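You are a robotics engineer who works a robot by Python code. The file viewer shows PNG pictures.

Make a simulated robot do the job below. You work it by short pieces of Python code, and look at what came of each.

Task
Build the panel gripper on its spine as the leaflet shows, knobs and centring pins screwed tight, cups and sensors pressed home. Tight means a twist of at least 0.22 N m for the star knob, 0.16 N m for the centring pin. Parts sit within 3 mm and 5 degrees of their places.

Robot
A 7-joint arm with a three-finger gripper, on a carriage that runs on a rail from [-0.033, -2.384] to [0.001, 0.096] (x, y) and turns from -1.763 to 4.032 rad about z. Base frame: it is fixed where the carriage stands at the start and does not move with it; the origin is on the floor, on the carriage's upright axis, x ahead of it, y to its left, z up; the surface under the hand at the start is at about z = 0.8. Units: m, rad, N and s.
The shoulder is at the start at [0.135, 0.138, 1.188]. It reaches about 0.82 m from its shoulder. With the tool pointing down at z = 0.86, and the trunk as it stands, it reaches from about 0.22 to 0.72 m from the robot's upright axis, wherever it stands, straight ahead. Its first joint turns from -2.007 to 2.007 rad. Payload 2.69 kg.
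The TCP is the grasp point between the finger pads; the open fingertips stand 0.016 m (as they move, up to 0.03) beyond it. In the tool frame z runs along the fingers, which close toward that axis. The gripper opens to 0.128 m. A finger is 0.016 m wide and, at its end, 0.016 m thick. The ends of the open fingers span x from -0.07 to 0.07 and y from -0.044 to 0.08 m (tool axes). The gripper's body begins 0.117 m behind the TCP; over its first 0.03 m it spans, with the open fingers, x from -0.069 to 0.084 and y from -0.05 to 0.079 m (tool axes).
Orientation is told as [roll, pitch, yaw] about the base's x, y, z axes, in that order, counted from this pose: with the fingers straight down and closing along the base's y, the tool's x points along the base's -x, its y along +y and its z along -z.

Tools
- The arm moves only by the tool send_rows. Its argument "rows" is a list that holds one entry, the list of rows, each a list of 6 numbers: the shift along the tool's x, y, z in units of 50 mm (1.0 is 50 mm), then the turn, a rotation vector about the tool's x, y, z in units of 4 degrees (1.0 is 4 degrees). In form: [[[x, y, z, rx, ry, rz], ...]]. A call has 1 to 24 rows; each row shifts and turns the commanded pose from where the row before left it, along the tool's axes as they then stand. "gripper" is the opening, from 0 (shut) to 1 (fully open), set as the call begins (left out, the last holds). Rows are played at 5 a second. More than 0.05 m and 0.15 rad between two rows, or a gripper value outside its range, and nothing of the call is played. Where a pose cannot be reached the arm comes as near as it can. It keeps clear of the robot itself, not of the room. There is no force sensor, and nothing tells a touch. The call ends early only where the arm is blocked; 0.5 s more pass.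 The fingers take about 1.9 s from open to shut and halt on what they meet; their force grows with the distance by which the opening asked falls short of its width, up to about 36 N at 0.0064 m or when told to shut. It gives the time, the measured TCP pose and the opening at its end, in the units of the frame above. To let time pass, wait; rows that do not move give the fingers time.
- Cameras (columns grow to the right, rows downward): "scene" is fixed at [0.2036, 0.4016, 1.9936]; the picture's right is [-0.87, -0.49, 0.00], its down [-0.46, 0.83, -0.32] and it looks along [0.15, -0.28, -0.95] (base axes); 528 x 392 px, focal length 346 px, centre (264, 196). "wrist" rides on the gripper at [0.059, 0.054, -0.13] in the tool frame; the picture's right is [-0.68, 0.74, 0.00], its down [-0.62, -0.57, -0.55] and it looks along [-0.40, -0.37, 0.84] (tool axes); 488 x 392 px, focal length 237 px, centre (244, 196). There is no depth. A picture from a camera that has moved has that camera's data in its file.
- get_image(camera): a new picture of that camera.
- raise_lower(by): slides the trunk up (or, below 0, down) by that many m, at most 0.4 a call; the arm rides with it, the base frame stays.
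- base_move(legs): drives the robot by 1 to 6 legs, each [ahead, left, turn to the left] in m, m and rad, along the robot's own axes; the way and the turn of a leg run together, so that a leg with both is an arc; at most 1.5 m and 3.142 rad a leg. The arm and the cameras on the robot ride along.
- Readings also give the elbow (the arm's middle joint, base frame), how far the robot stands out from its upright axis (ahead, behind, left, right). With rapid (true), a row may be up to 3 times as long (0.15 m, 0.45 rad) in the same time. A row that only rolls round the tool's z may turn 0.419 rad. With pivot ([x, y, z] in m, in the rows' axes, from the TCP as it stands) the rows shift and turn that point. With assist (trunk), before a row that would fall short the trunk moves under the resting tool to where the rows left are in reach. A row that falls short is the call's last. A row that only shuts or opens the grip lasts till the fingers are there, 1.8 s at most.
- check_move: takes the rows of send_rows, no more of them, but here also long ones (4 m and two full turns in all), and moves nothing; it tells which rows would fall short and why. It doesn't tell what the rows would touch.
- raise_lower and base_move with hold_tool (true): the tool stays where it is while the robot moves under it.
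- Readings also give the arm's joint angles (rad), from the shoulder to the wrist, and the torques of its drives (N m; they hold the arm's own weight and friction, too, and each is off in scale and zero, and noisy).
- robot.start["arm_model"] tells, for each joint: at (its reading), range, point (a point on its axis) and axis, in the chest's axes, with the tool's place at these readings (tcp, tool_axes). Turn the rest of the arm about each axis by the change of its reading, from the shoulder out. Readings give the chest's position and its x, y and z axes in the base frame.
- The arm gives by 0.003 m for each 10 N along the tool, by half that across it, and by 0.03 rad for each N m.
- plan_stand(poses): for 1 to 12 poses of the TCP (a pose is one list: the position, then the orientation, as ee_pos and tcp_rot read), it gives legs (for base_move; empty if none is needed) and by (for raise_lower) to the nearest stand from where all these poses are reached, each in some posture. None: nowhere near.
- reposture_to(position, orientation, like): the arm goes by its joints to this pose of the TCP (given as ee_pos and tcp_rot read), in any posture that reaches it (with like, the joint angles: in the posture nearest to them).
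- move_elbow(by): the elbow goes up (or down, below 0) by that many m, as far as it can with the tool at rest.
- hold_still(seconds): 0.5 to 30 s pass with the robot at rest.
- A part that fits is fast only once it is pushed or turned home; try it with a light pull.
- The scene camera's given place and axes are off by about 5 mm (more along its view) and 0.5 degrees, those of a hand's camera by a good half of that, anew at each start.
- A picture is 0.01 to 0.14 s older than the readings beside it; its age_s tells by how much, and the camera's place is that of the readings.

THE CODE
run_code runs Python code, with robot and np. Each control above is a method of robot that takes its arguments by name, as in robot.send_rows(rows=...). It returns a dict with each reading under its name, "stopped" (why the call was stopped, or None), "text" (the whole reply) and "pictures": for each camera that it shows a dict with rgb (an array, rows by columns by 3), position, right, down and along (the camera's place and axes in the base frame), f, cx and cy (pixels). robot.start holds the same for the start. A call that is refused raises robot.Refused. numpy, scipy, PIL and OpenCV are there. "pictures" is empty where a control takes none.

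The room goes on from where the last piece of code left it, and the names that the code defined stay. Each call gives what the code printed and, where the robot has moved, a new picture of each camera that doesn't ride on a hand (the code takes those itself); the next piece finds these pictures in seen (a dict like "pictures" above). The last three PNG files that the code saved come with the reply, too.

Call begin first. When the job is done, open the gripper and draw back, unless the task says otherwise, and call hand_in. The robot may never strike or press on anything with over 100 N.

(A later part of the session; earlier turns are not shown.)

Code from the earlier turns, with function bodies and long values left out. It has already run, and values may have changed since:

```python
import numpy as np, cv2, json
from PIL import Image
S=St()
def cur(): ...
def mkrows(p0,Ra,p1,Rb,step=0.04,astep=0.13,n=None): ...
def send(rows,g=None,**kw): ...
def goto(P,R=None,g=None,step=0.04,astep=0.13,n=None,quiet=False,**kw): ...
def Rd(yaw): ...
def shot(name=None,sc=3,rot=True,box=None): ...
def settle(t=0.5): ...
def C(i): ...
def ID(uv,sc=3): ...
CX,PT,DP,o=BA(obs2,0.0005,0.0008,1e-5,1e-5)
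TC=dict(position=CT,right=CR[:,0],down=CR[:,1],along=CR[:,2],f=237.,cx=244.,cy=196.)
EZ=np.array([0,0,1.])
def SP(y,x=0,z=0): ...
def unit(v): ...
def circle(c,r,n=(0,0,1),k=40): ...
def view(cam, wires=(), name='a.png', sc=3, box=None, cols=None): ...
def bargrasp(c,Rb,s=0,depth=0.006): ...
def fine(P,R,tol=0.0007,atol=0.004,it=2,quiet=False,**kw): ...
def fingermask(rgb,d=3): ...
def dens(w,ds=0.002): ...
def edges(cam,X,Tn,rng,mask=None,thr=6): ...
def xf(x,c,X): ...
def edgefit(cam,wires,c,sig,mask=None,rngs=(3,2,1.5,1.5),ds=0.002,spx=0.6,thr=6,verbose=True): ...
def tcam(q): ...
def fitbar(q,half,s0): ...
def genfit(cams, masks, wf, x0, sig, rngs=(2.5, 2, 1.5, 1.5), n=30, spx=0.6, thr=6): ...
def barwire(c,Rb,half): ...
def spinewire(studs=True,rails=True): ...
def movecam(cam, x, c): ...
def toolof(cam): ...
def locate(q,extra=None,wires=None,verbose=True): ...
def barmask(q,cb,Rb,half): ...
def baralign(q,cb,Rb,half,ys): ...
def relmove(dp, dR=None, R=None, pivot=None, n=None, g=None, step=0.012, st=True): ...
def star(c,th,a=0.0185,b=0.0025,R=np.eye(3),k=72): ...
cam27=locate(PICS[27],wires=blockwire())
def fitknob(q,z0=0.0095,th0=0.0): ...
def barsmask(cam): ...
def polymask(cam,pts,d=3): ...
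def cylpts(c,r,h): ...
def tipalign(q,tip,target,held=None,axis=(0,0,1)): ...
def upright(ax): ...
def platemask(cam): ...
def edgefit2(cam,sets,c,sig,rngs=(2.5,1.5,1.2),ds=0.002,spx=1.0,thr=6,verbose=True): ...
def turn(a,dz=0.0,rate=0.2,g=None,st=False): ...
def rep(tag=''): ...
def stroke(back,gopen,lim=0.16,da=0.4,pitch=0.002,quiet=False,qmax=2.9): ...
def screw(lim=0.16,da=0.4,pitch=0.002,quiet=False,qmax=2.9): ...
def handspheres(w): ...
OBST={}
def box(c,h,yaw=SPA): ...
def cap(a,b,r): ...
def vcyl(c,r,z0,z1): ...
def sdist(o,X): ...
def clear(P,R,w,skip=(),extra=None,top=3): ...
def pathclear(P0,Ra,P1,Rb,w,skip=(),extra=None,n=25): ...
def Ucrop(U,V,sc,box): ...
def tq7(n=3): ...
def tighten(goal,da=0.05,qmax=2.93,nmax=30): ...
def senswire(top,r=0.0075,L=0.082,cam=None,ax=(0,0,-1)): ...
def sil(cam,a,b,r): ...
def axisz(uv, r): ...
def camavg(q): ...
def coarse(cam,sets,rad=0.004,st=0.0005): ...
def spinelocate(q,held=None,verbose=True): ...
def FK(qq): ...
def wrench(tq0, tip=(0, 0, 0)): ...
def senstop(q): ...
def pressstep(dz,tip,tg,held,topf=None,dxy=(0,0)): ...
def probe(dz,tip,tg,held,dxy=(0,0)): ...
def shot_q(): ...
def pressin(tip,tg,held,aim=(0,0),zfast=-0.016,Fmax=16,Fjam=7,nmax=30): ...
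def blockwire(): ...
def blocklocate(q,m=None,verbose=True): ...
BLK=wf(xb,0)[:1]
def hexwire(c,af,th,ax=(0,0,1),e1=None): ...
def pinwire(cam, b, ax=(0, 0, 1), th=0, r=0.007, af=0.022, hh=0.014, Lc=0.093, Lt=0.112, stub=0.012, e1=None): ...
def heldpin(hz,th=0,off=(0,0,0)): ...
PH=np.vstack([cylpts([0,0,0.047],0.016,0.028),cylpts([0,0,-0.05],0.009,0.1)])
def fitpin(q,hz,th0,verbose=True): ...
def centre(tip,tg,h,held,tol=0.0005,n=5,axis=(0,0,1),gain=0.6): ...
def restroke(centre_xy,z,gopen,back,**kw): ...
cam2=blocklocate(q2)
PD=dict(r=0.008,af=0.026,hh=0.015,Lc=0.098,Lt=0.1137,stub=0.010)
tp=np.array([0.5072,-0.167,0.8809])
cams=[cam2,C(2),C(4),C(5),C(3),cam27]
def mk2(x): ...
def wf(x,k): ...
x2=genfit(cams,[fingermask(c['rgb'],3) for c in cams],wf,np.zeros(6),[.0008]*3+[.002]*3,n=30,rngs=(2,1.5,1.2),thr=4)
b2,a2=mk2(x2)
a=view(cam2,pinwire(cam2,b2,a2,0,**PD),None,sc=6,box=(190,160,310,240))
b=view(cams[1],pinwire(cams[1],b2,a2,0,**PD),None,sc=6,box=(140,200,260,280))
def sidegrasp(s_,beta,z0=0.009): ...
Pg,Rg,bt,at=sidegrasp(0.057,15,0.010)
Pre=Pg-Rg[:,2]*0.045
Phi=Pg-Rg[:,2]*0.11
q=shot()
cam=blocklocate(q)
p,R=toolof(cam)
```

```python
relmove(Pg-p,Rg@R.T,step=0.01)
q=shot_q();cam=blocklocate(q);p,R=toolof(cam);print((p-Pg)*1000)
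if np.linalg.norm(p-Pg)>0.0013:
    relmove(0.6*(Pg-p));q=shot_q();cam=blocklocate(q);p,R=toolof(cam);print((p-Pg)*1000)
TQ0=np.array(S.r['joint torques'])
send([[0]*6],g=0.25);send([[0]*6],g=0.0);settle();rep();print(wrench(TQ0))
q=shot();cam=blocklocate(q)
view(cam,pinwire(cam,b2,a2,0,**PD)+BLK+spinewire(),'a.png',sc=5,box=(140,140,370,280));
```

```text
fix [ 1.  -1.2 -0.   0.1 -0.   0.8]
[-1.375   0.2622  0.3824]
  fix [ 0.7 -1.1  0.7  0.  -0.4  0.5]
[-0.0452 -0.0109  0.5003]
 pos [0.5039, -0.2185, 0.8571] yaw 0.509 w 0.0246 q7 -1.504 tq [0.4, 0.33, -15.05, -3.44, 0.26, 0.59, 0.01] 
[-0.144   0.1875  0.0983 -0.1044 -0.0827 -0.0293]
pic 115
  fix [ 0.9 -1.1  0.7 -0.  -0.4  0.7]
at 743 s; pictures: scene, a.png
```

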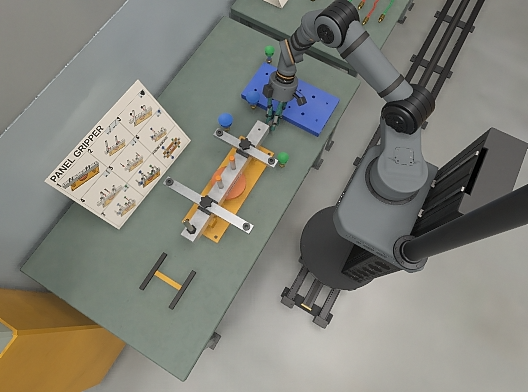

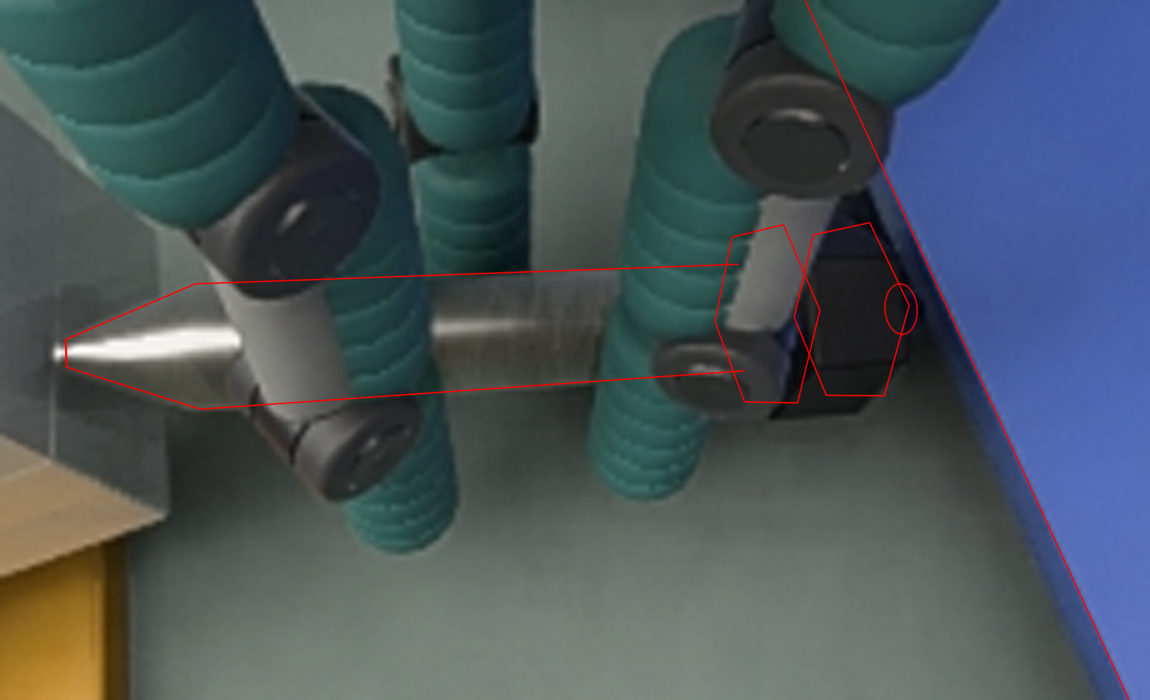

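```python
relmove([0,-0.0005,0.01],step=0.004);print(wrench(TQ0)[:3]);
relmove([0,-0.001,0.025],step=0.006);print(wrench(TQ0)[:3])
relmove([-0.01,-0.03,0.08],step=0.02);rep()
del OBST['pin2'],OBST['pin2hex']
q=shot()
def fitside(q,bt,at,th0):
    cam=tcam(q);m=fingermask(q['rgb'],2);n=np.array([np.cos(np.radians(210)),np.sin(np.radians(210)),0]);e=np.cross(at,n)
    def mk(x):
        a=unit(at+e*x[3]+n*x[4]);c=bt+at*0.057+at*x[0]+e*x[1]+n*x[2];return c-a*0.057,a
    def wf(x,k):
        b,a=mk(x);w=pinwire(TC,b,a,x[5],**PD)
        return sil(TC,b+a*0.045,b+a*0.066,0.008)+sil(TC,b+a*0.088,b+a*0.097,0.008)+w[4:6]+[w[7]]
    x=genfit([cam],[m],wf,[0,0,0,0,0,th0],[.003,.003,.0004,.05,.005,.2],rngs=(3,2,1.5,1.2),n=20,thr=4)
    return (*mk(x),x[5])
bt2,at2,_=fitside(q,bt,at,0);print(bt,at,bt2,at2)
view(tcam(q),pinwire(TC,bt2,at2,0,**PD),'a.png',sc=6,box=(140,150,350,260));
def placepose(bt,at,hole,h,az):
    # tool pose with the pin upright, hexagon underside h above hole, tool pointing toward azimuth az
    zt=unit(EZ-at*at[2]);Mt=np.stack([at,zt,np.cross(at,zt)],1);d=np.array([np.cos(az),np.sin(az),0]);Mw=np.stack([EZ,d,np.cross(EZ,d)],1)
    R=Mw@Mt.T;return hole+[0,0,h]-R@bt,R
HN=PT['hNL']
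PINS=lambda bt,at:np.array([[*(bt+at*s_),0.015 if s_<0.016 else 0.008] for s_ in np.arange(-0.004,0.112,0.008)])
for az in(90,60,45,30,0):
    P,R=placepose(bt2,at2,HN,0.0,np.radians(az));Ph=P+[0,0,0.06]
    rows=mkrows(*cur(),Ph,R)+mkrows(Ph,R,P,R)
    print(az,P,clear(P,R,0.045),pathclear(*cur(),Ph,R,0.025,extra=PINS(bt2,at2)),robot.check_move(rows=[rows])['text'])
```

```text
[-0.2508  2.026  -0.2587]
[-1.405   0.3175 -0.7959]
 pos [0.4926, -0.2507, 0.9705] yaw 0.506 w 0.0246 q7 -1.45 tq [-0.15, 0.54, -15.01, -5.01, 0.46, 0.71, -0.02] 
pic 116
genfit n 106 med 0.13 
  x [0.0005 0.0007 0.0001 0.0019 0.0002 0.    ] 
  sd [  0.09   0.63   0.36   8.94   4.87 200.  ]
[ 0.0229 -0.0503  0.0248] [-0.483   0.8365 -0.2588] [ 0.0225 -0.0498  0.0252] [-0.4834  0.8368 -0.257 ]
90 [ 0.4801 -0.3263  0.889 ] [(17.7, 'block'), (43.7, 'table'), (81.2, 'blue2')] ((41.0, 'block'), np.float64(1.0)) would fall short: row 8, 9, 10 (row 8: the arm can't take that pose from this posture; short by 0.006 m and 0.087 rad; the last pose is in reach with the trunk moved by -0.15 m; with assist the robot looks for a place from which the rows are in reach)
60 [ 0.4756 -0.3222  0.889 ] [(17.7, 'block'), (43.7, 'table'), (85.7, 'blue2')] ((41.0, 'block'), np.float64(1.0)) every row is in reach
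45 [ 0.4744 -0.3194  0.889 ] [(17.7, 'block'), (43.7, 'table'), (90.8, 'blue2')] ((41.0, 'block'), np.float64(1.0)) every row is in reach
30 [ 0.4738 -0.3164  0.889 ] [(17.7, 'block'), (43.7, 'table'), (96.0, 'blue2')] ((41.0, 'block'), np.float64(1.0)) every row is in reach
0 [ 0.4751 -0.3105  0.889 ] [(17.7, 'block'), (43.7, 'table'), (86.1, 'blue2')] ((41.0, 'block'), np.float64(1.0)) every row is in reach
at 748 s; pictures: scene, a.png
```

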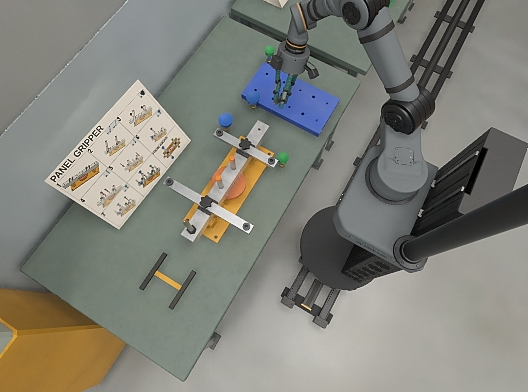

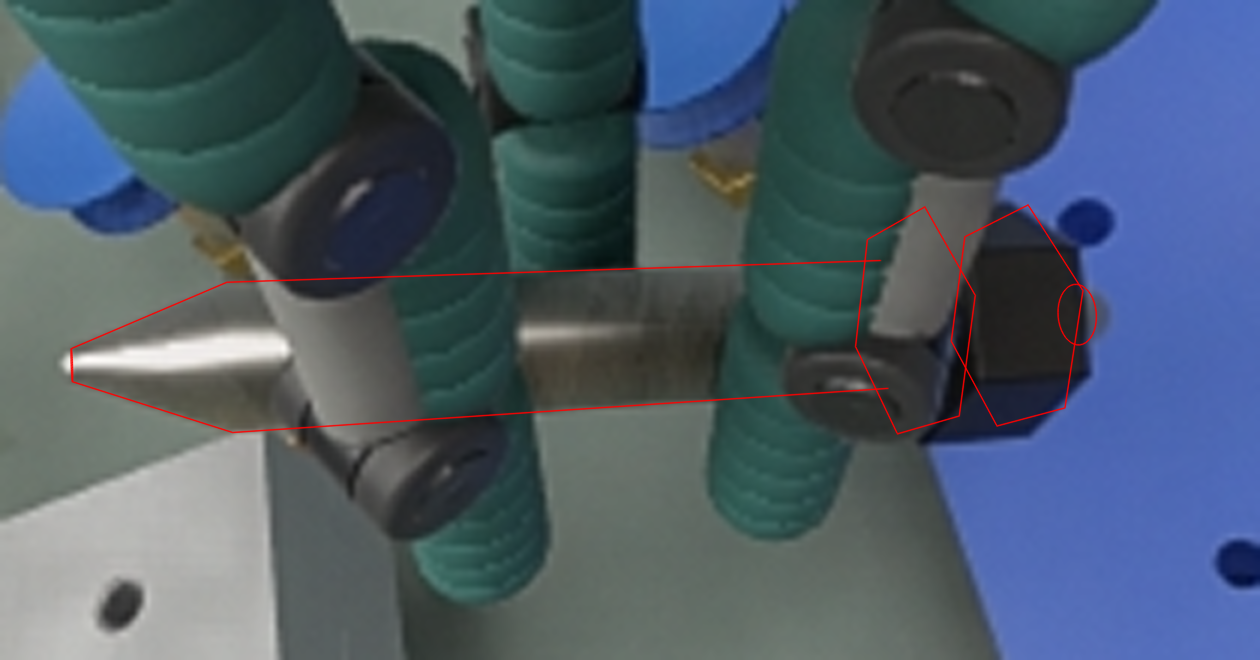

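```python
bt,at=bt2,at2
P,R=placepose(bt,at,HN,0.0,np.radians(50));Ph=P+[0,0,0.08]
print(robot.check_move(rows=[mkrows(*cur(),Ph,R,astep=0.08)+mkrows(Ph,R,P,R)])['text'])
goto(Ph,R,astep=0.08);settle();print(S.r['text'])
q=shot();cam=blocklocate(q);bt2,at2,_=fitside(q,bt,at,0);print(bt2,at2)
p,R_=toolof(cam)
view(cam,pinwire(cam,p+R_@bt,R_@at,0,**PD)+BLK+blockwire(),'a.png',sc=3);
```

```text
every row is in reach
t 751.4 pos [0.4757, -0.3209, 0.9677] rot [1.272, -0.507, -0.546] w 0.0246 q [1.562, -0.695, 1.274, 1.627, 0.857, 1.625, -2.342] stop None
   err [ 1.  -0.5 -1.3] [-0.11 -0.1   0.25]
t: 751.9
ee_pos: [0.4757, -0.3207, 0.9676]
tcp_rot: [1.272, -0.507, -0.546]
grip_width: 0.0246
joint angles: [1.562, -0.695, 1.274, 1.627, 0.857, 1.625, -2.34]
joint torques: [0.15, 0.23, -15.62, -2.53, 0.52, 2.16, -0.01]
elbow: [0.242, -0.4619, 1.2585]
trunk travel left (down, up): [-0.825, 0.165]
robot x, y, heading: [-0.0003, -0.0869, -0.001]
stands out: [0.518, 0.218, 0.394, 2.509]
chest position: [-0.0004, -0.0878, 1.208]
chest axes: [[1.0, 0.0008, -0.0002], [-0.0008, 1.0, 0.0], [0.0002, 0.0, 1.0]]
pic 117
  fix [-1.5 -1.7 -1.  -0.2 -0.8  0.1]
genfit n 127 med 0.16 
  x [0.0002 0.0002 0.0001 0.0009 0.0002 0.    ] 
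  sd [  0.09   0.58   0.34   8.73   4.83 200.  ]
[ 0.0223 -0.0497  0.0253] [-0.4837  0.8369 -0.2561]
at 752 s; pictures: scene, a.png
```

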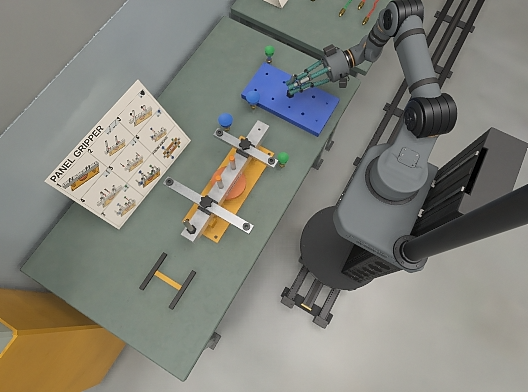

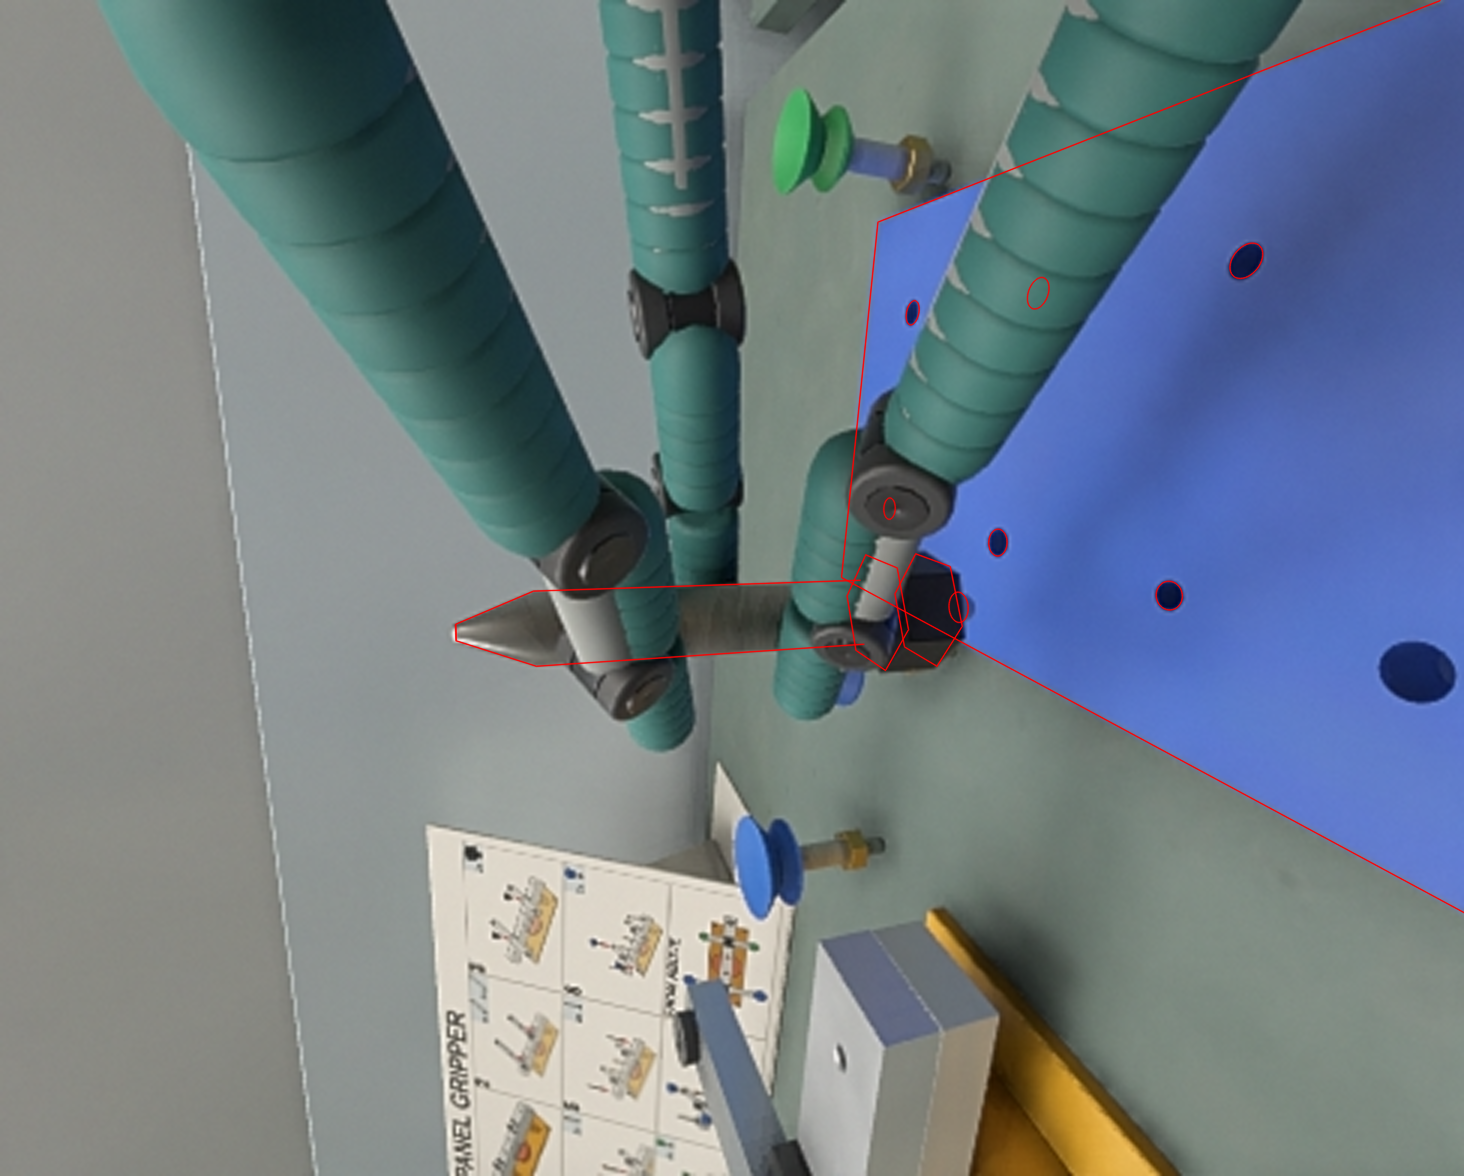

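```python
HM=PT['hML'].copy();HM[2]=0.83
P,R=placepose(bt,at,HM,0.0,np.radians(45))
print(clear(P,R,0.045,top=4),pathclear(*cur(),P+[0,0,0.05],R,0.025,extra=PINS(bt,at)),robot.check_move(rows=[mkrows(*cur(),P+[0,0,0.05],R)+mkrows(P+[0,0,0.05],R,P,R)])['text'])
goto(P+[0,0,0.05],R,step=0.02,quiet=True);settle()
def sidealign(h,gain=0.7,n=4,tol=0.0005):
    for i in range(n+1):
        q=shot_q();m=polymask(tcam(q),np.vstack(pinwire(TC,bt,at,0,**PD)),3);cam=blocklocate(q,m);p,R_=toolof(cam)
        b=p+R_@bt;a=R_@at;t=b-a*0.011;e=HM+[0,0,h]-t
        print('   stub rel hole',np.round((t-HM)*1000,1),'tilt',np.round(np.degrees(a[:2]),2),S.r['joint torques'])
        if i==n or (np.linalg.norm(e[:2])<tol and abs(e[2])<0.002 and np.linalg.norm(a[:2])<0.008): break
        if np.linalg.norm(e[:2])<0.003: e[:2]*=gain
        relmove(e,upright(-a) if np.linalg.norm(a[:2])>0.006 else None,pivot=t,step=0.008)
    return q,cam,t,a
q,cam,t,a=sidealign(0.006)
p,R_=toolof(cam)
im=view(cam,pinwire(cam,p+R_@bt,R_@at,0,**PD)+blockwire(),None,sc=8,box=(270,160,370,250));im2=view(cam,[],None,sc=8,box=(270,160,370,250))
Image.fromarray(np.hstack([im,im2])).save('a.png')
```

```text
[(17.7, 'block'), (37.2, 'blue2'), (43.7, 'table'), (115.7, 'spine')] ((31.0, 'block'), np.float64(1.0)) every row is in reach
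  fix [-2.6 -0.9 -1.5  0.  -0.3  0.6]
   stub rel hole [ 2.2  4.6 42.2] tilt [-0.14 -0.34] [0.2, 0.17, -16.12, -3.13, 0.67, 2.24, -0.03]
  fix [-2.4 -2.  -1.7 -0.2 -0.9  1. ]
   stub rel hole [ 0.5 -1.7  6.3] tilt [0.11 0.28] [0.28, 0.36, -16.09, -3.39, 0.62, 2.25, 0.03]
  fix [-2.1 -2.4 -0.9 -0.2 -1.   1. ]
   stub rel hole [ 0.1 -0.8  5.9] tilt [0.1 0.3] [0.18, 0.46, -16.41, -3.23, 0.61, 2.23, -0.01]
  fix [-2.6 -1.9 -1.6  0.1 -0.   0.4]
   stub rel hole [-0.5  0.1  6. ] tilt [0.14 0.27] [0.05, 0.12, -16.37, -3.2, 0.57, 2.22, -0.03]
at 757 s; pictures: scene, a.png
```

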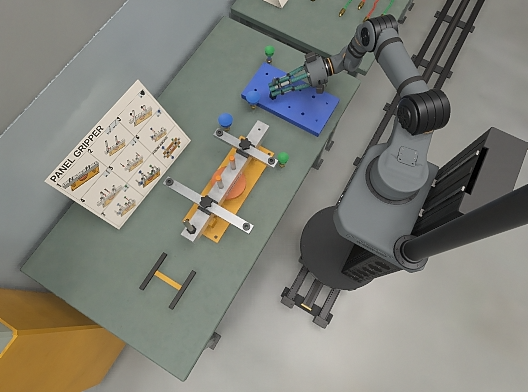

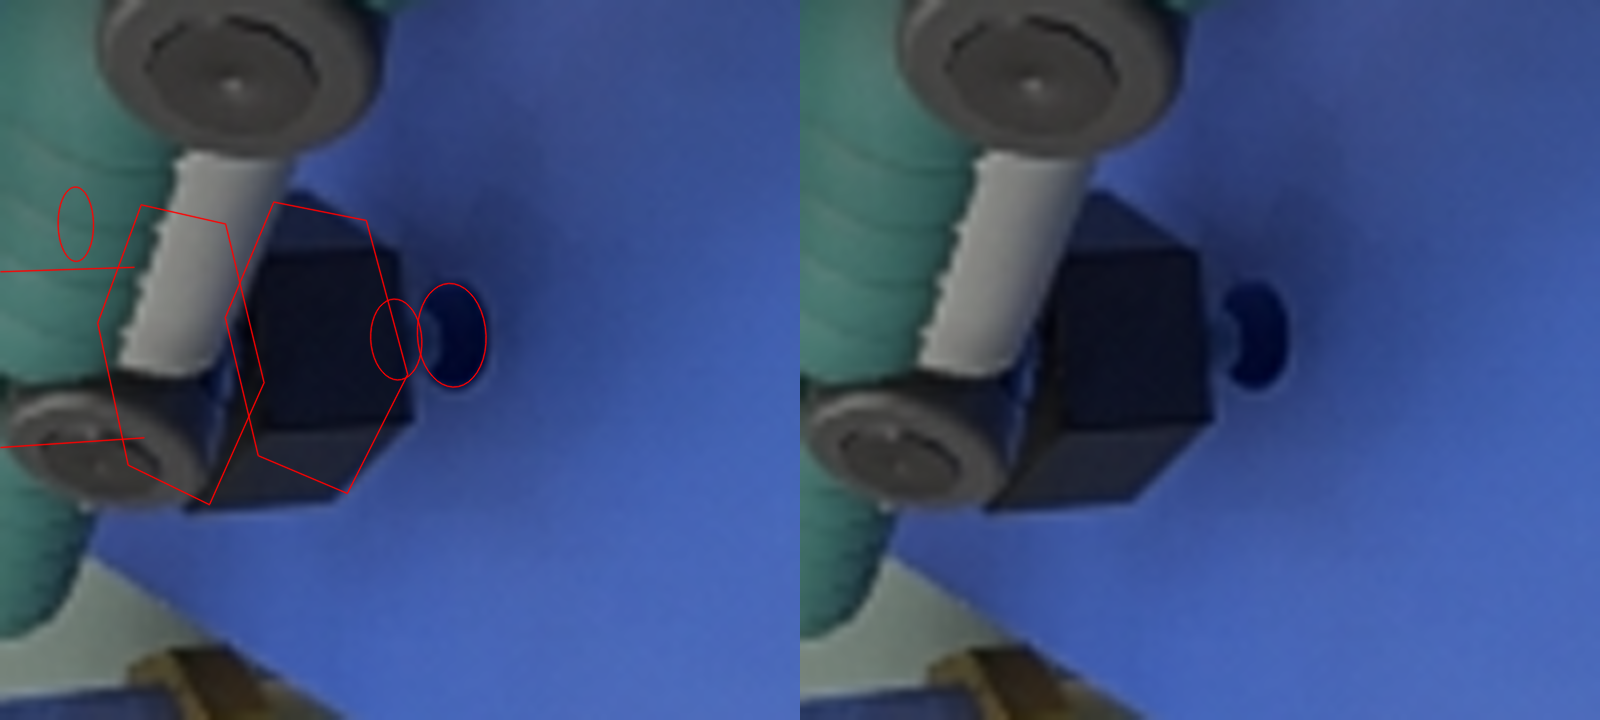

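```python
TQ0=np.array(S.r['joint torques'])
for i in range(12):
    relmove([0,0,-0.002 if (t-HM)[2]>-0.0075 else -0.001],step=0.003)
    q=shot_q();m=polymask(tcam(q),np.vstack(pinwire(TC,bt,at,0,**PD)),3);cam=blocklocate(q,m,False);p,R_=toolof(cam);a=R_@at;t=p+R_@bt-a*0.011
    F=wrench(TQ0,bt);print(np.round((t-HM)*1000,1),np.round(F,2))
    if F[2]>2.0 or S.r.get('stopped') or (t-HM)[2]<-0.0115: break
view(cam,pinwire(cam,p+R_@bt,R_@at,0,**PD),'a.png',sc=6,box=(140,150,370,260));
```

```text
[-0.6 -0.4  3.9] [ 0.58 -0.31 -0.18  0.09 -0.01  0.22]
[-0.8 -0.3  2.4] [ 0.66  0.16  0.05 -0.04  0.09  0.11]
[-0.8 -0.3  1. ] [ 0.43  0.55  0.28 -0.12  0.08  0.  ]
[-1.5 -0.6 -1.1] [ 0.27  0.29  0.23 -0.06  0.07  0.03]
[-0.9 -0.6 -3.4] [ 0.74 -0.03 -0.48  0.11 -0.03  0.18]
[-0.6 -0.6 -5.9] [-0.21  0.3   0.86 -0.2   0.13 -0.09]
[-1.4 -0.7 -7.6] [ 0.28  0.17  0.81 -0.18  0.19  0.03]
[-1.6 -0.7 -8.4] [ 0.41 -0.31 -0.35  0.11 -0.03  0.17]
[ -0.4  -0.1 -10. ] [-0.08  0.59  0.37 -0.13  0.01 -0.12]
[ -0.6  -0.1 -10. ] [ 2.14 -0.61  4.94 -0.02  0.11  0.2 ]
at 768 s; pictures: scene, a.png
```

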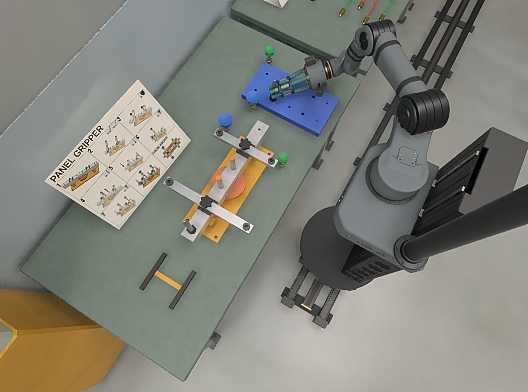

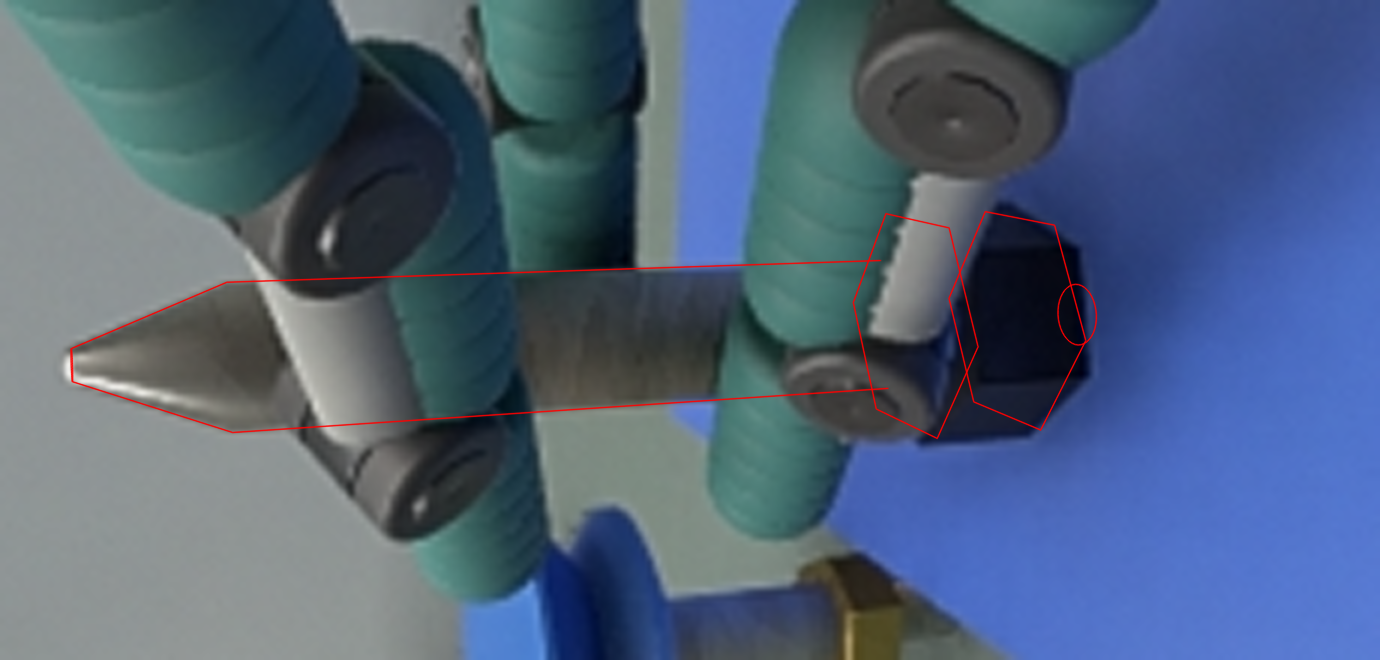

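```python
relmove([0,0,0.0007])
send([[0]*6],g=0.225);send([[0]*6],g=0.36);settle()
OBST['pin2']=vcyl(HM,0.008,0.83,0.945);OBST['pin2hex']=vcyl(HM,0.015,0.83,0.846)
p0,R0_=cur();print(pathclear(p0,R0_,p0-R0_[:,2]*0.06,R0_,0.046))
relmove(-R0_[:,2]*0.06,step=0.01)
q=shot();cam=blocklocate(q)
view(cam,pinwire(cam,HM,EZ,0,**PD),'a.png',sc=4,box=(140,150,370,300));
Rp=Rd(0.3);Pm=np.array([HM[0]-0.05,HM[1]-0.04,1.02])
print(pathclear(*cur(),Pm,Rp,0.046),robot.check_move(rows=[mkrows(*cur(),Pm,Rp)])['text'])
```

```text
((4.4, 'pin2hex'), np.float64(0.0))
pic 118
  fix [-1.9 -1.4 -1.2 -0.3 -1.8 -0.4]
((29.2, 'pin2'), np.float64(0.17)) every row is in reach
at 773 s; pictures: scene, a.png
```

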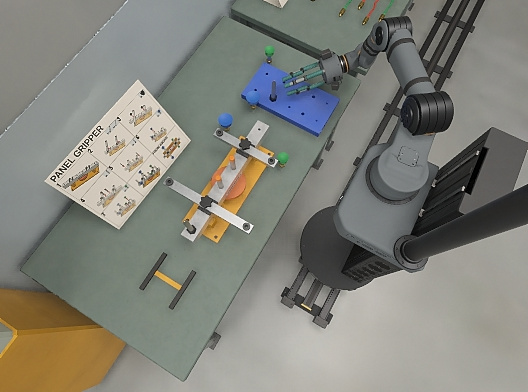

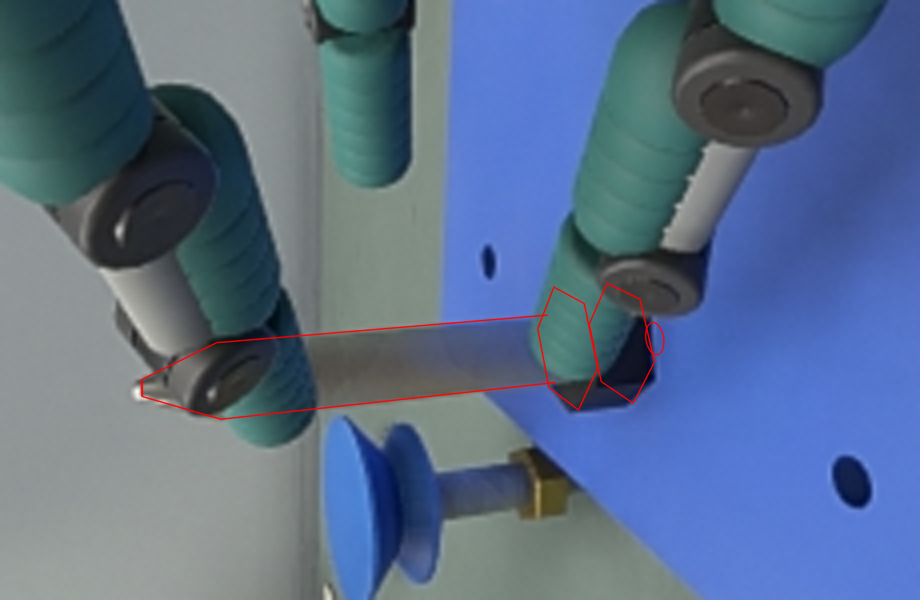

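```python
Rp=Rd(0.35)
goto(Pm,Rp,astep=0.1,quiet=True);settle()
fine(HM+[0,0,0.16],Rp,it=0,step=0.02)
q=shot();cam=blocklocate(q);p,R=toolof(cam)
x=genfit([cam],[fingermask(q['rgb'],3)],lambda x,k:sil(cam,HM+[x[0],x[1],0.02],HM+[x[0],x[1],0.095],0.008)+[circle(HM+[x[0],x[1],0.1145],0.0017)],[0,0],[.001,.001],rngs=(2,1.5,1.2),thr=3)
P2c=HM+[x[0],x[1],0]
view(cam,pinwire(cam,P2c,EZ,0,**PD),'a.png',sc=5,box=(170,170,320,310));
print(clear(P2c+[0,0,0.0635],Rp,0.046,top=4))
relmove(P2c+[0,0,0.0635]-p,Rp@R.T,step=0.012)
q=shot_q();cam=blocklocate(q);p,R=toolof(cam);print((p-P2c)*1000)
if np.linalg.norm((p-P2c)[:2])>0.001:
    relmove(0.6*np.r_[(P2c-p)[:2],0]);q=shot_q();cam=blocklocate(q);p,R=toolof(cam);print((p-P2c)*1000)
send([[0]*6],g=0.19);send([[0]*6],g=0.0);settle();rep()
q=shot_q();cam=blocklocate(q);p,R=toolof(cam);hz=p[2]-0.83;print(hz)
relmove([0,0,0.016],step=0.004,st=False);relmove([0,0,0.11],step=0.02);rep()
del OBST['pin2'],OBST['pin2hex']
q=shot();view(tcam(q),[],'b.png',sc=5,box=(200,130,290,280));
```

```text
t 778.5 pos [0.5602, -0.3146, 0.9903] rot [-0.001, -0.002, 0.353] w 0.0465 q [0.932, -0.688, 0.744, 1.531, -0.269, 1.011, -0.867] stop None
   err [-0.5  2.4  0.3] [-0.01 -0.13  0.17]
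pic 119
  fix [-1.2  0.4  1.  -0.1 -0.2  0.2]
genfit n 88 med 0.1 
  x [-0.0009 -0.    ] 
  sd [0.12 0.09]
[(12.1, 'pin2'), (20.4, 'pin2hex'), (32.1, 'block'), (35.6, 'blue2')]
  fix [-0.9  0.1  1.2 -0.1 -0.3  0.2]
[-0.2607  0.1187 62.0056]
 pos [0.5589, -0.317, 0.8931] yaw 0.353 w 0.0155 q7 -0.798 tq [0.06, 0.49, -15.77, -4.72, -0.03, 0.06, -0.03] 
  fix [-1.   0.1  1.2 -0.1 -0.1  0.3]
0.0619492179807809
 pos [0.5612, -0.317, 1.0185] yaw 0.353 w 0.0155 q7 -0.911 tq [0.41, 0.33, -15.43, -6.22, -0.01, 0.08, 0.0] 
pic 120
at 787 s; pictures: scene, a.png, b.png
```

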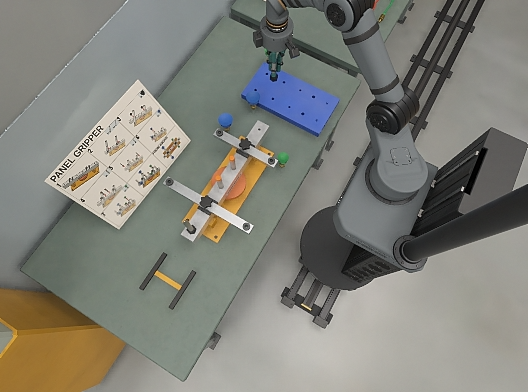

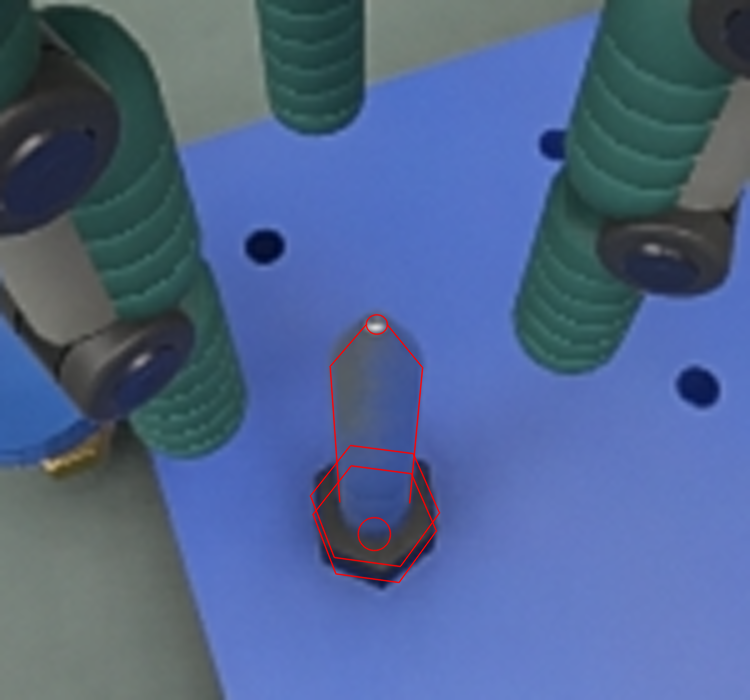

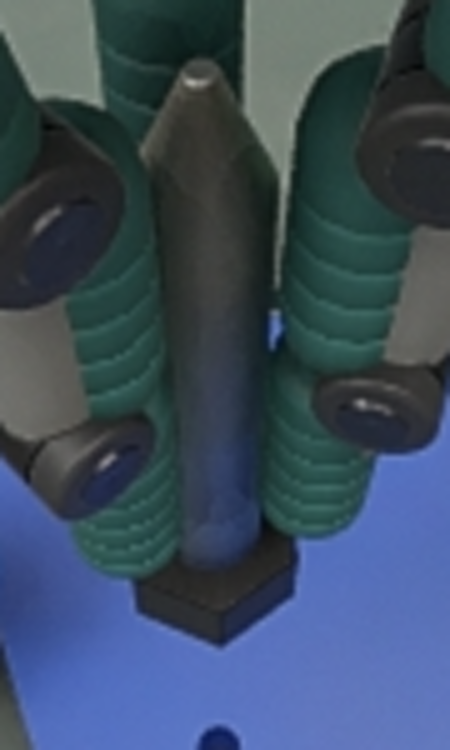

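```python
tg=SP(-0.215)
goto(tg+[0,0,0.125],Rd(1.6),quiet=True);settle();rep()
yw=1.6+2.8+S.r['joint angles'][6];print(yw)
goto(tg+[0,0,0.125],Rd(yw),quiet=True);settle()
fine(tg+[0,0,0.09],Rd(yw),step=0.02,it=0)
q=shot()
b,pax,pth=fitpin(q,0.062,np.radians(20));print(b,pax,np.degrees(pth))
a=view(tcam(q),pinwire(TC,b,pax,pth,**PD),None,sc=6,box=(200,130,290,280))
ptip=b-pax*0.010
cam,t,ax=tipalign(q,ptip,tg,PH,-pax)
c=view(cam,spinewire()+[t],None,sc=6,box=(200,130,290,280))
Image.fromarray(np.hstack([a,c])).save('a.png')
```

```text
pos [0.5167, -0.136, 1.03] yaw 1.597 w 0.0155 q7 -1.663 tq [0.47, 0.21, -13.07, -5.69, -0.03, 0.03, -0.04] 
2.737
t 793.7 pos [0.5178, -0.1376, 0.9922] rot [-0.007, 0.0, 2.737] w 0.0155 q [0.916, -1.114, 0.597, 1.822, -0.213, 0.836, -2.761] stop None
   err [-0.1 -2.2 -0.2] [ 0.37 -0.16 -0.  ]
pic 121
genfit n 83 med 0.22 
  x [-0.001   0.4295 -0.0132 -0.0109  0.0001  0.0001] 
  sd [ 0.47 21.36  2.74  2.74  0.22  0.21]
[0.0008 0.0007 0.061 ] [-0.0132 -0.0109 -0.9999] 24.609747180651087
  fix [-0.1 -0.4 -0.  -0.3  0.3  1.2]
tip rel. target mm [ 0.7 -1.6 18.5] tilt deg [ 0.6  -0.61] q7 -2.761 tq [-0.04, 0.38, -13.9, -5.53, -0.08, -0.02, -0.03]
at 794 s; pictures: scene, a.png
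```

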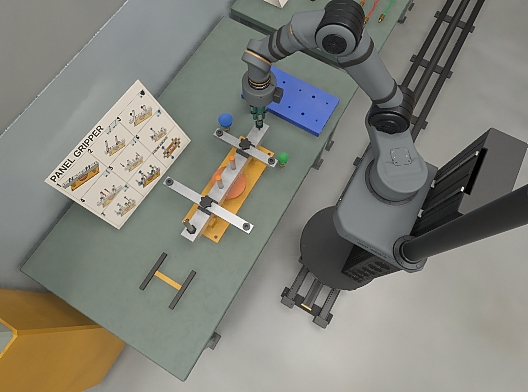

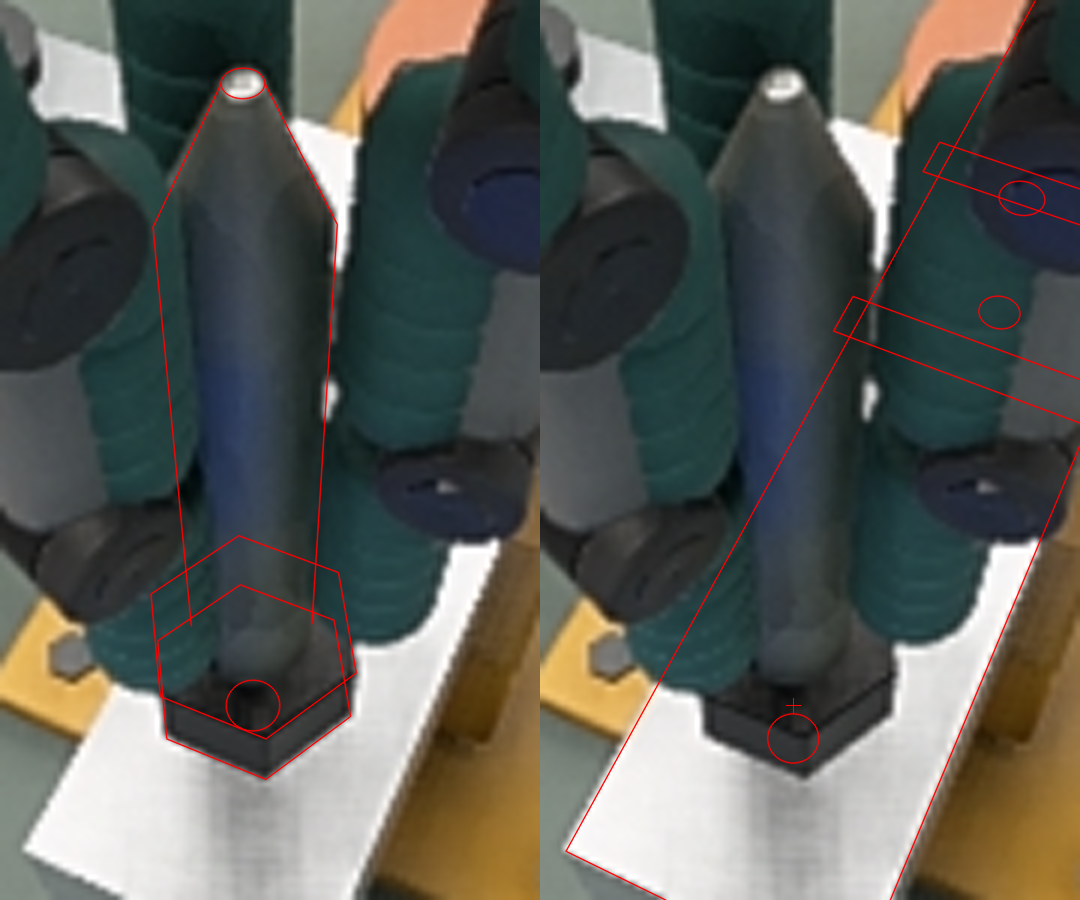

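```python
ptip=np.array([0.0005,0.0003,0.0718])
q,cam,t,ax=centre(ptip,tg,0.003,PH)
TQ0=np.array(S.r['joint torques'])
for i in range(10):
    q,cam,t,F=probe(0.0015,ptip,tg,PH,0.3*(tg-t)[:2] if (t-tg)[2]>-0.001 else (0,0))
    if F[2]>4 or S.r.get('stopped'): break
```

```text
fix [-0.1 -0.4 -0.1 -0.3  0.3  1.2]
tip rel. target mm [ 0.5 -1.  17.7] tilt deg [0.16 0.27] q7 -2.761 tq [-0.04, 0.38, -13.9, -5.53, -0.08, -0.02, -0.03]
  fix [ 0.2 -0.3  0.3 -0.3  0.2  0.8]
tip rel. target mm [1.1 1.3 3.4] tilt deg [0.12 0.32] q7 -2.742 tq [0.14, 0.39, -14.12, -5.39, -0.06, 0.02, -0.05]
  fix [ 0.1  0.3  0.6 -0.2  0.3  1.5]
tip rel. target mm [0.4 0.6 3.1] tilt deg [0.11 0.31] q7 -2.742 tq [0.21, 0.25, -13.84, -5.21, -0.03, -0.01, -0.06]
  fix [ 0.1  0.3  0.6 -0.2  0.3  1.5]
tip rel. target mm [0.5 0.7 3.2] tilt deg [0.11 0.31] q7 -2.742 tq [0.25, 0.2, -13.93, -5.01, -0.04, -0.02, -0.01]
  fix [ 1.  -0.1 -0.1 -0.4  0.2  1.3]
tip rel. target mm [-0.4  0.2  2. ] tilt deg [0.13 0.33] q7 -2.742 tq [0.17, 0.33, -13.72, -5.23, -0.05, -0.02, -0.06]
  dz-1.5 tip [ 0.  -0.2  1.4] Fz now 1.0 F [ 0.7  0.1 -0.6] M [-0.05  0.23] 
  dz-1.5 tip [ 0.1 -0.4 -0.4] Fz now 0.9 F [ 0.6 -0.4 -1. ] M [0.09 0.18] 
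  dz-1.5 tip [ 0.3 -0.5 -2. ] Fz now -0.5 F [ 0.9 -0.2 -0.7] M [0.04 0.28] 
  dz-1.5 tip [ 0.4 -0.5 -3.5] Fz now 0.1 F [ 0.9 -0.1 -1.2] M [0.07 0.3 ] 
  dz-1.5 tip [ 0.3 -0.8 -4.4] Fz now 0.4 F [ 2.1 -2.2 -0.7] M [0.25 0.3 ] 
  dz-1.5 tip [ 0.3 -0.8 -4.3] Fz now 3.7 F [ 3.6 -1.9  3.4] M [0.17 0.56] 
  dz-1.5 tip [ 0.4 -0.9 -4.2] Fz now 9.4 F [ 3.3 -1.6  7.7] M [0.07 0.53]
at 805 s; pictures: scene
```

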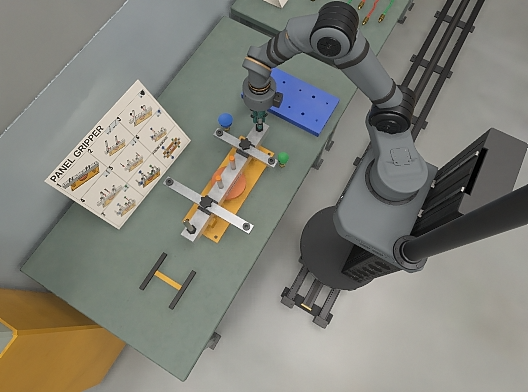

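```python
hit=screw(lim=0.14,da=0.4,pitch=0.0013,quiet=True)
settle();q=shot();cam,t,ax=tipalign(q,ptip,tg,PH);print(wrench(TQ0,ptip))
for i in range(5):
    q,cam,t,F=probe(-0.0012,ptip,tg,PH)
    if F[2]<-4 or (t-tg)[2]>-0.004: break
```

```text
torques [-0.09, 0.07, 0.05, -0.06, 0.01, -0.06, 0.03, 0.04, -0.01, 0.02, -0.04, 0.03, -0.02, 0.02]
end pos [0.5188, -0.1363, 0.968] yaw -2.862 w 0.0153 q7 2.822 tq [-0.34, 0.71, -10.74, -4.03, -0.03, 0.25, 0.02] 
pic 122
  fix [ 0.3 -0.1 -0.2 -0.2  0.5  0.5]
tip rel. target mm [ 0.5 -0.7 -5. ] tilt deg [0.39 0.04] q7 2.822 tq [-0.05, 0.08, -10.93, -3.64, 0.06, 0.09, 0.01]
[ 0.807  -0.7097  8.3047  0.1513  0.2072  0.0673]
  dz+1.2 tip [ 0.5 -0.7 -5.1] Fz now 3.9 F [ 0.2 -0.1  5.7] M [0.07 0.04] 
  dz+1.2 tip [ 0.5 -0.7 -5. ] Fz now 1.9 F [ 0.8 -2.3  3.5] M [0.17 0.01] 
  dz+1.2 tip [ 0.5 -0.8 -5. ] Fz now -1.7 F [ 1.  -2.5 -0. ] M [0.31 0.04] 
  dz+1.2 tip [ 0.5 -0.8 -5.1] Fz now -3.3 F [ 0.7 -2.4 -2.2] M [ 0.39 -0.08] 
  dz+1.2 tip [ 0.5 -0.7 -5.1] Fz now -7.4 F [-2.2 -0.  -6.2] M [-0.07 -0.4 ]
at 820 s; pictures: scene
```

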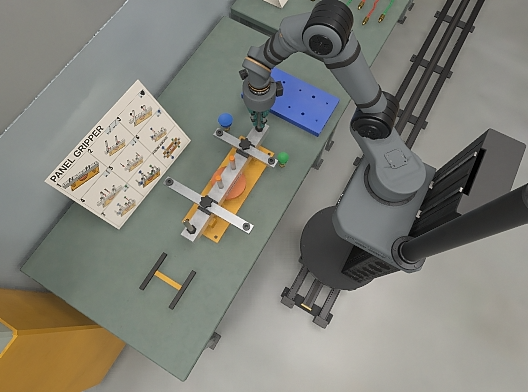

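```python
relmove([0,0,-0.0022],step=0.003)
for k in range(5):
    hit=restroke(tg,0.968-0.001*min(k,3),0.22,S.r['joint angles'][6]+2.7,lim=0.13,da=0.3,pitch=0.0014,quiet=True)
    if hit: break
qa=shot();view(tcam(qa),[],'a.png',sc=4,box=(200,130,290,280));
```

```text
fix [ 0.  -0.2  0.3 -0.3 -0.   0.5]
tip rel. target mm [-0.9 -0.9  2.6] tilt deg [0.34 0.14] q7 -2.665 tq [0.18, 0.21, -13.04, -4.74, -0.07, -0.07, 0.04]
gripped pos [0.5182, -0.1365, 0.9681] yaw 2.657 w 0.0161 q7 -2.663 tq [-0.19, 0.13, -13.28, -5.08, 0.03, -0.13, -0.01] 
torques [0.02, 0.05, 0.06, 0.04, 0.04, -0.02, 0.01, 0.03, 0.05, 0.06, 0.03, 0.04, 0.04, 0.01, 0.01, 0.05, 0.03, 0.06]
end pos [0.5183, -0.1366, 0.9668] yaw -2.741 w 0.0156 q7 2.704 tq [-0.92, -0.92, -15.14, -5.61, 0.54, -0.09, 0.06] 
  fix [-0.3 -0.4 -0.  -0.4  0.1  0.1]
tip rel. target mm [-0.3  0.1  1.2] tilt deg [0.03 0.26] q7 -2.672 tq [0.15, 0.1, -13.0, -4.64, -0.05, -0.02, 0.02]
gripped pos [0.5167, -0.135, 0.9673] yaw 2.662 w 0.0153 q7 -2.67 tq [-0.57, -0.34, -12.95, -4.4, 0.34, 0.24, 0.03] 
torques [0.0, -0.01, 0.03, 0.02, 0.02, 0.01, 0.01, 0.0, 0.08, 0.03, 0.01, -0.09, 0.05, -0.06, 0.03, 0.03, 0.02, 0.03]
end pos [0.5187, -0.1367, 0.9663] yaw -2.739 w 0.0156 q7 2.712 tq [-1.28, -0.2, -16.73, -6.82, 0.34, -0.27, 0.03] 
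  fix [-0.5 -0.1 -0.4 -0.4  0.   0.2]
tip rel. target mm [ 0.5 -0.4  2. ] tilt deg [0.04 0.17] q7 -2.683 tq [0.2, 0.17, -13.17, -4.77, -0.04, -0.05, 0.03]
gripped pos [0.5179, -0.136, 0.9666] yaw 2.678 w 0.0164 q7 -2.677 tq [0.07, 0.15, -13.19, -4.84, 0.03, -0.03, 0.0] 
torques [0.04, 0.0, 0.03, 0.03, 0.04, 0.04, 0.03, 0.04, 0.03, -0.01, -0.01, -0.02, 0.06, 0.04, 0.02, 0.04, -0.01, -0.07]
end pos [0.5182, -0.1361, 0.9662] yaw -2.722 w 0.0159 q7 2.693 tq [0.05, 0.2, -14.47, -5.32, -0.05, -0.08, -0.07] 
  fix [-0.4 -0.1  0.5 -0.  -0.   0.8]
tip rel. target mm [-0.5  0.6  1.8] tilt deg [0.12 0.15] q7 -2.679 tq [0.22, 0.45, -12.98, -4.6, -0.06, -0.02, 0.05]
gripped pos [0.5172, -0.1371, 0.9655] yaw 2.676 w 0.0158 q7 -2.676 tq [-0.75, -0.79, -12.88, -4.27, 0.39, 0.31, 0.02] 
torques [-0.05, 0.0, 0.06, 0.01, 0.02, 0.04, 0.01, 0.03, -0.01, 0.07, 0.21]
limit pos [0.518, -0.1361, 0.965] yaw -0.613 w 0.0156 q7 0.607 tq [-0.98, -0.71, -13.13, -4.71, 0.82, 0.56, 0.21] 
pic 123
at 902 s; pictures: scene, a.png
```

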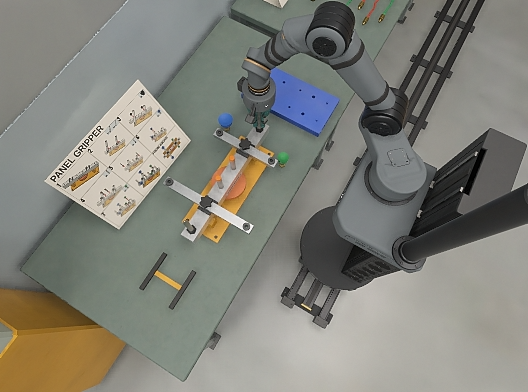

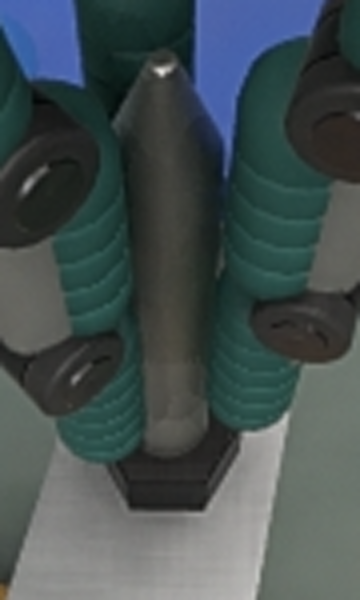

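```python
ims=[view(tcam(qa),[],None,sc=6,box=(215,225,270,275))]
for k in range(3):
    L=tighten(0.36,da=0.04,nmax=6)
    q=shot_q();ims.append(view(tcam(q),[],None,sc=6,box=(215,225,270,275)))
    if max(L)>0.38: break
Image.fromarray(np.hstack(ims)).save('a.png')
```

```text
[0.21, 0.07, 0.23, 0.29, 0.22, 0.28]
 pos [0.5179, -0.136, 0.9651] yaw -0.85 w 0.0156 q7 0.843 tq [-0.99, 0.17, -15.13, -5.37, 0.55, 0.25, 0.28] 
[0.28, 0.28, 0.25, 0.27, 0.25, 0.26]
 pos [0.5178, -0.1361, 0.9652] yaw -1.097 w 0.016 q7 1.094 tq [-1.13, -0.27, -14.95, -5.51, 0.67, 0.17, 0.26] 
[0.16, 0.17, 0.23, 0.25, 0.18, 0.18]
 pos [0.5179, -0.1359, 0.9654] yaw -1.333 w 0.0159 q7 1.328 tq [-0.26, 0.64, -13.26, -5.52, 0.27, 0.26, 0.18]
at 911 s; pictures: scene, a.png
```

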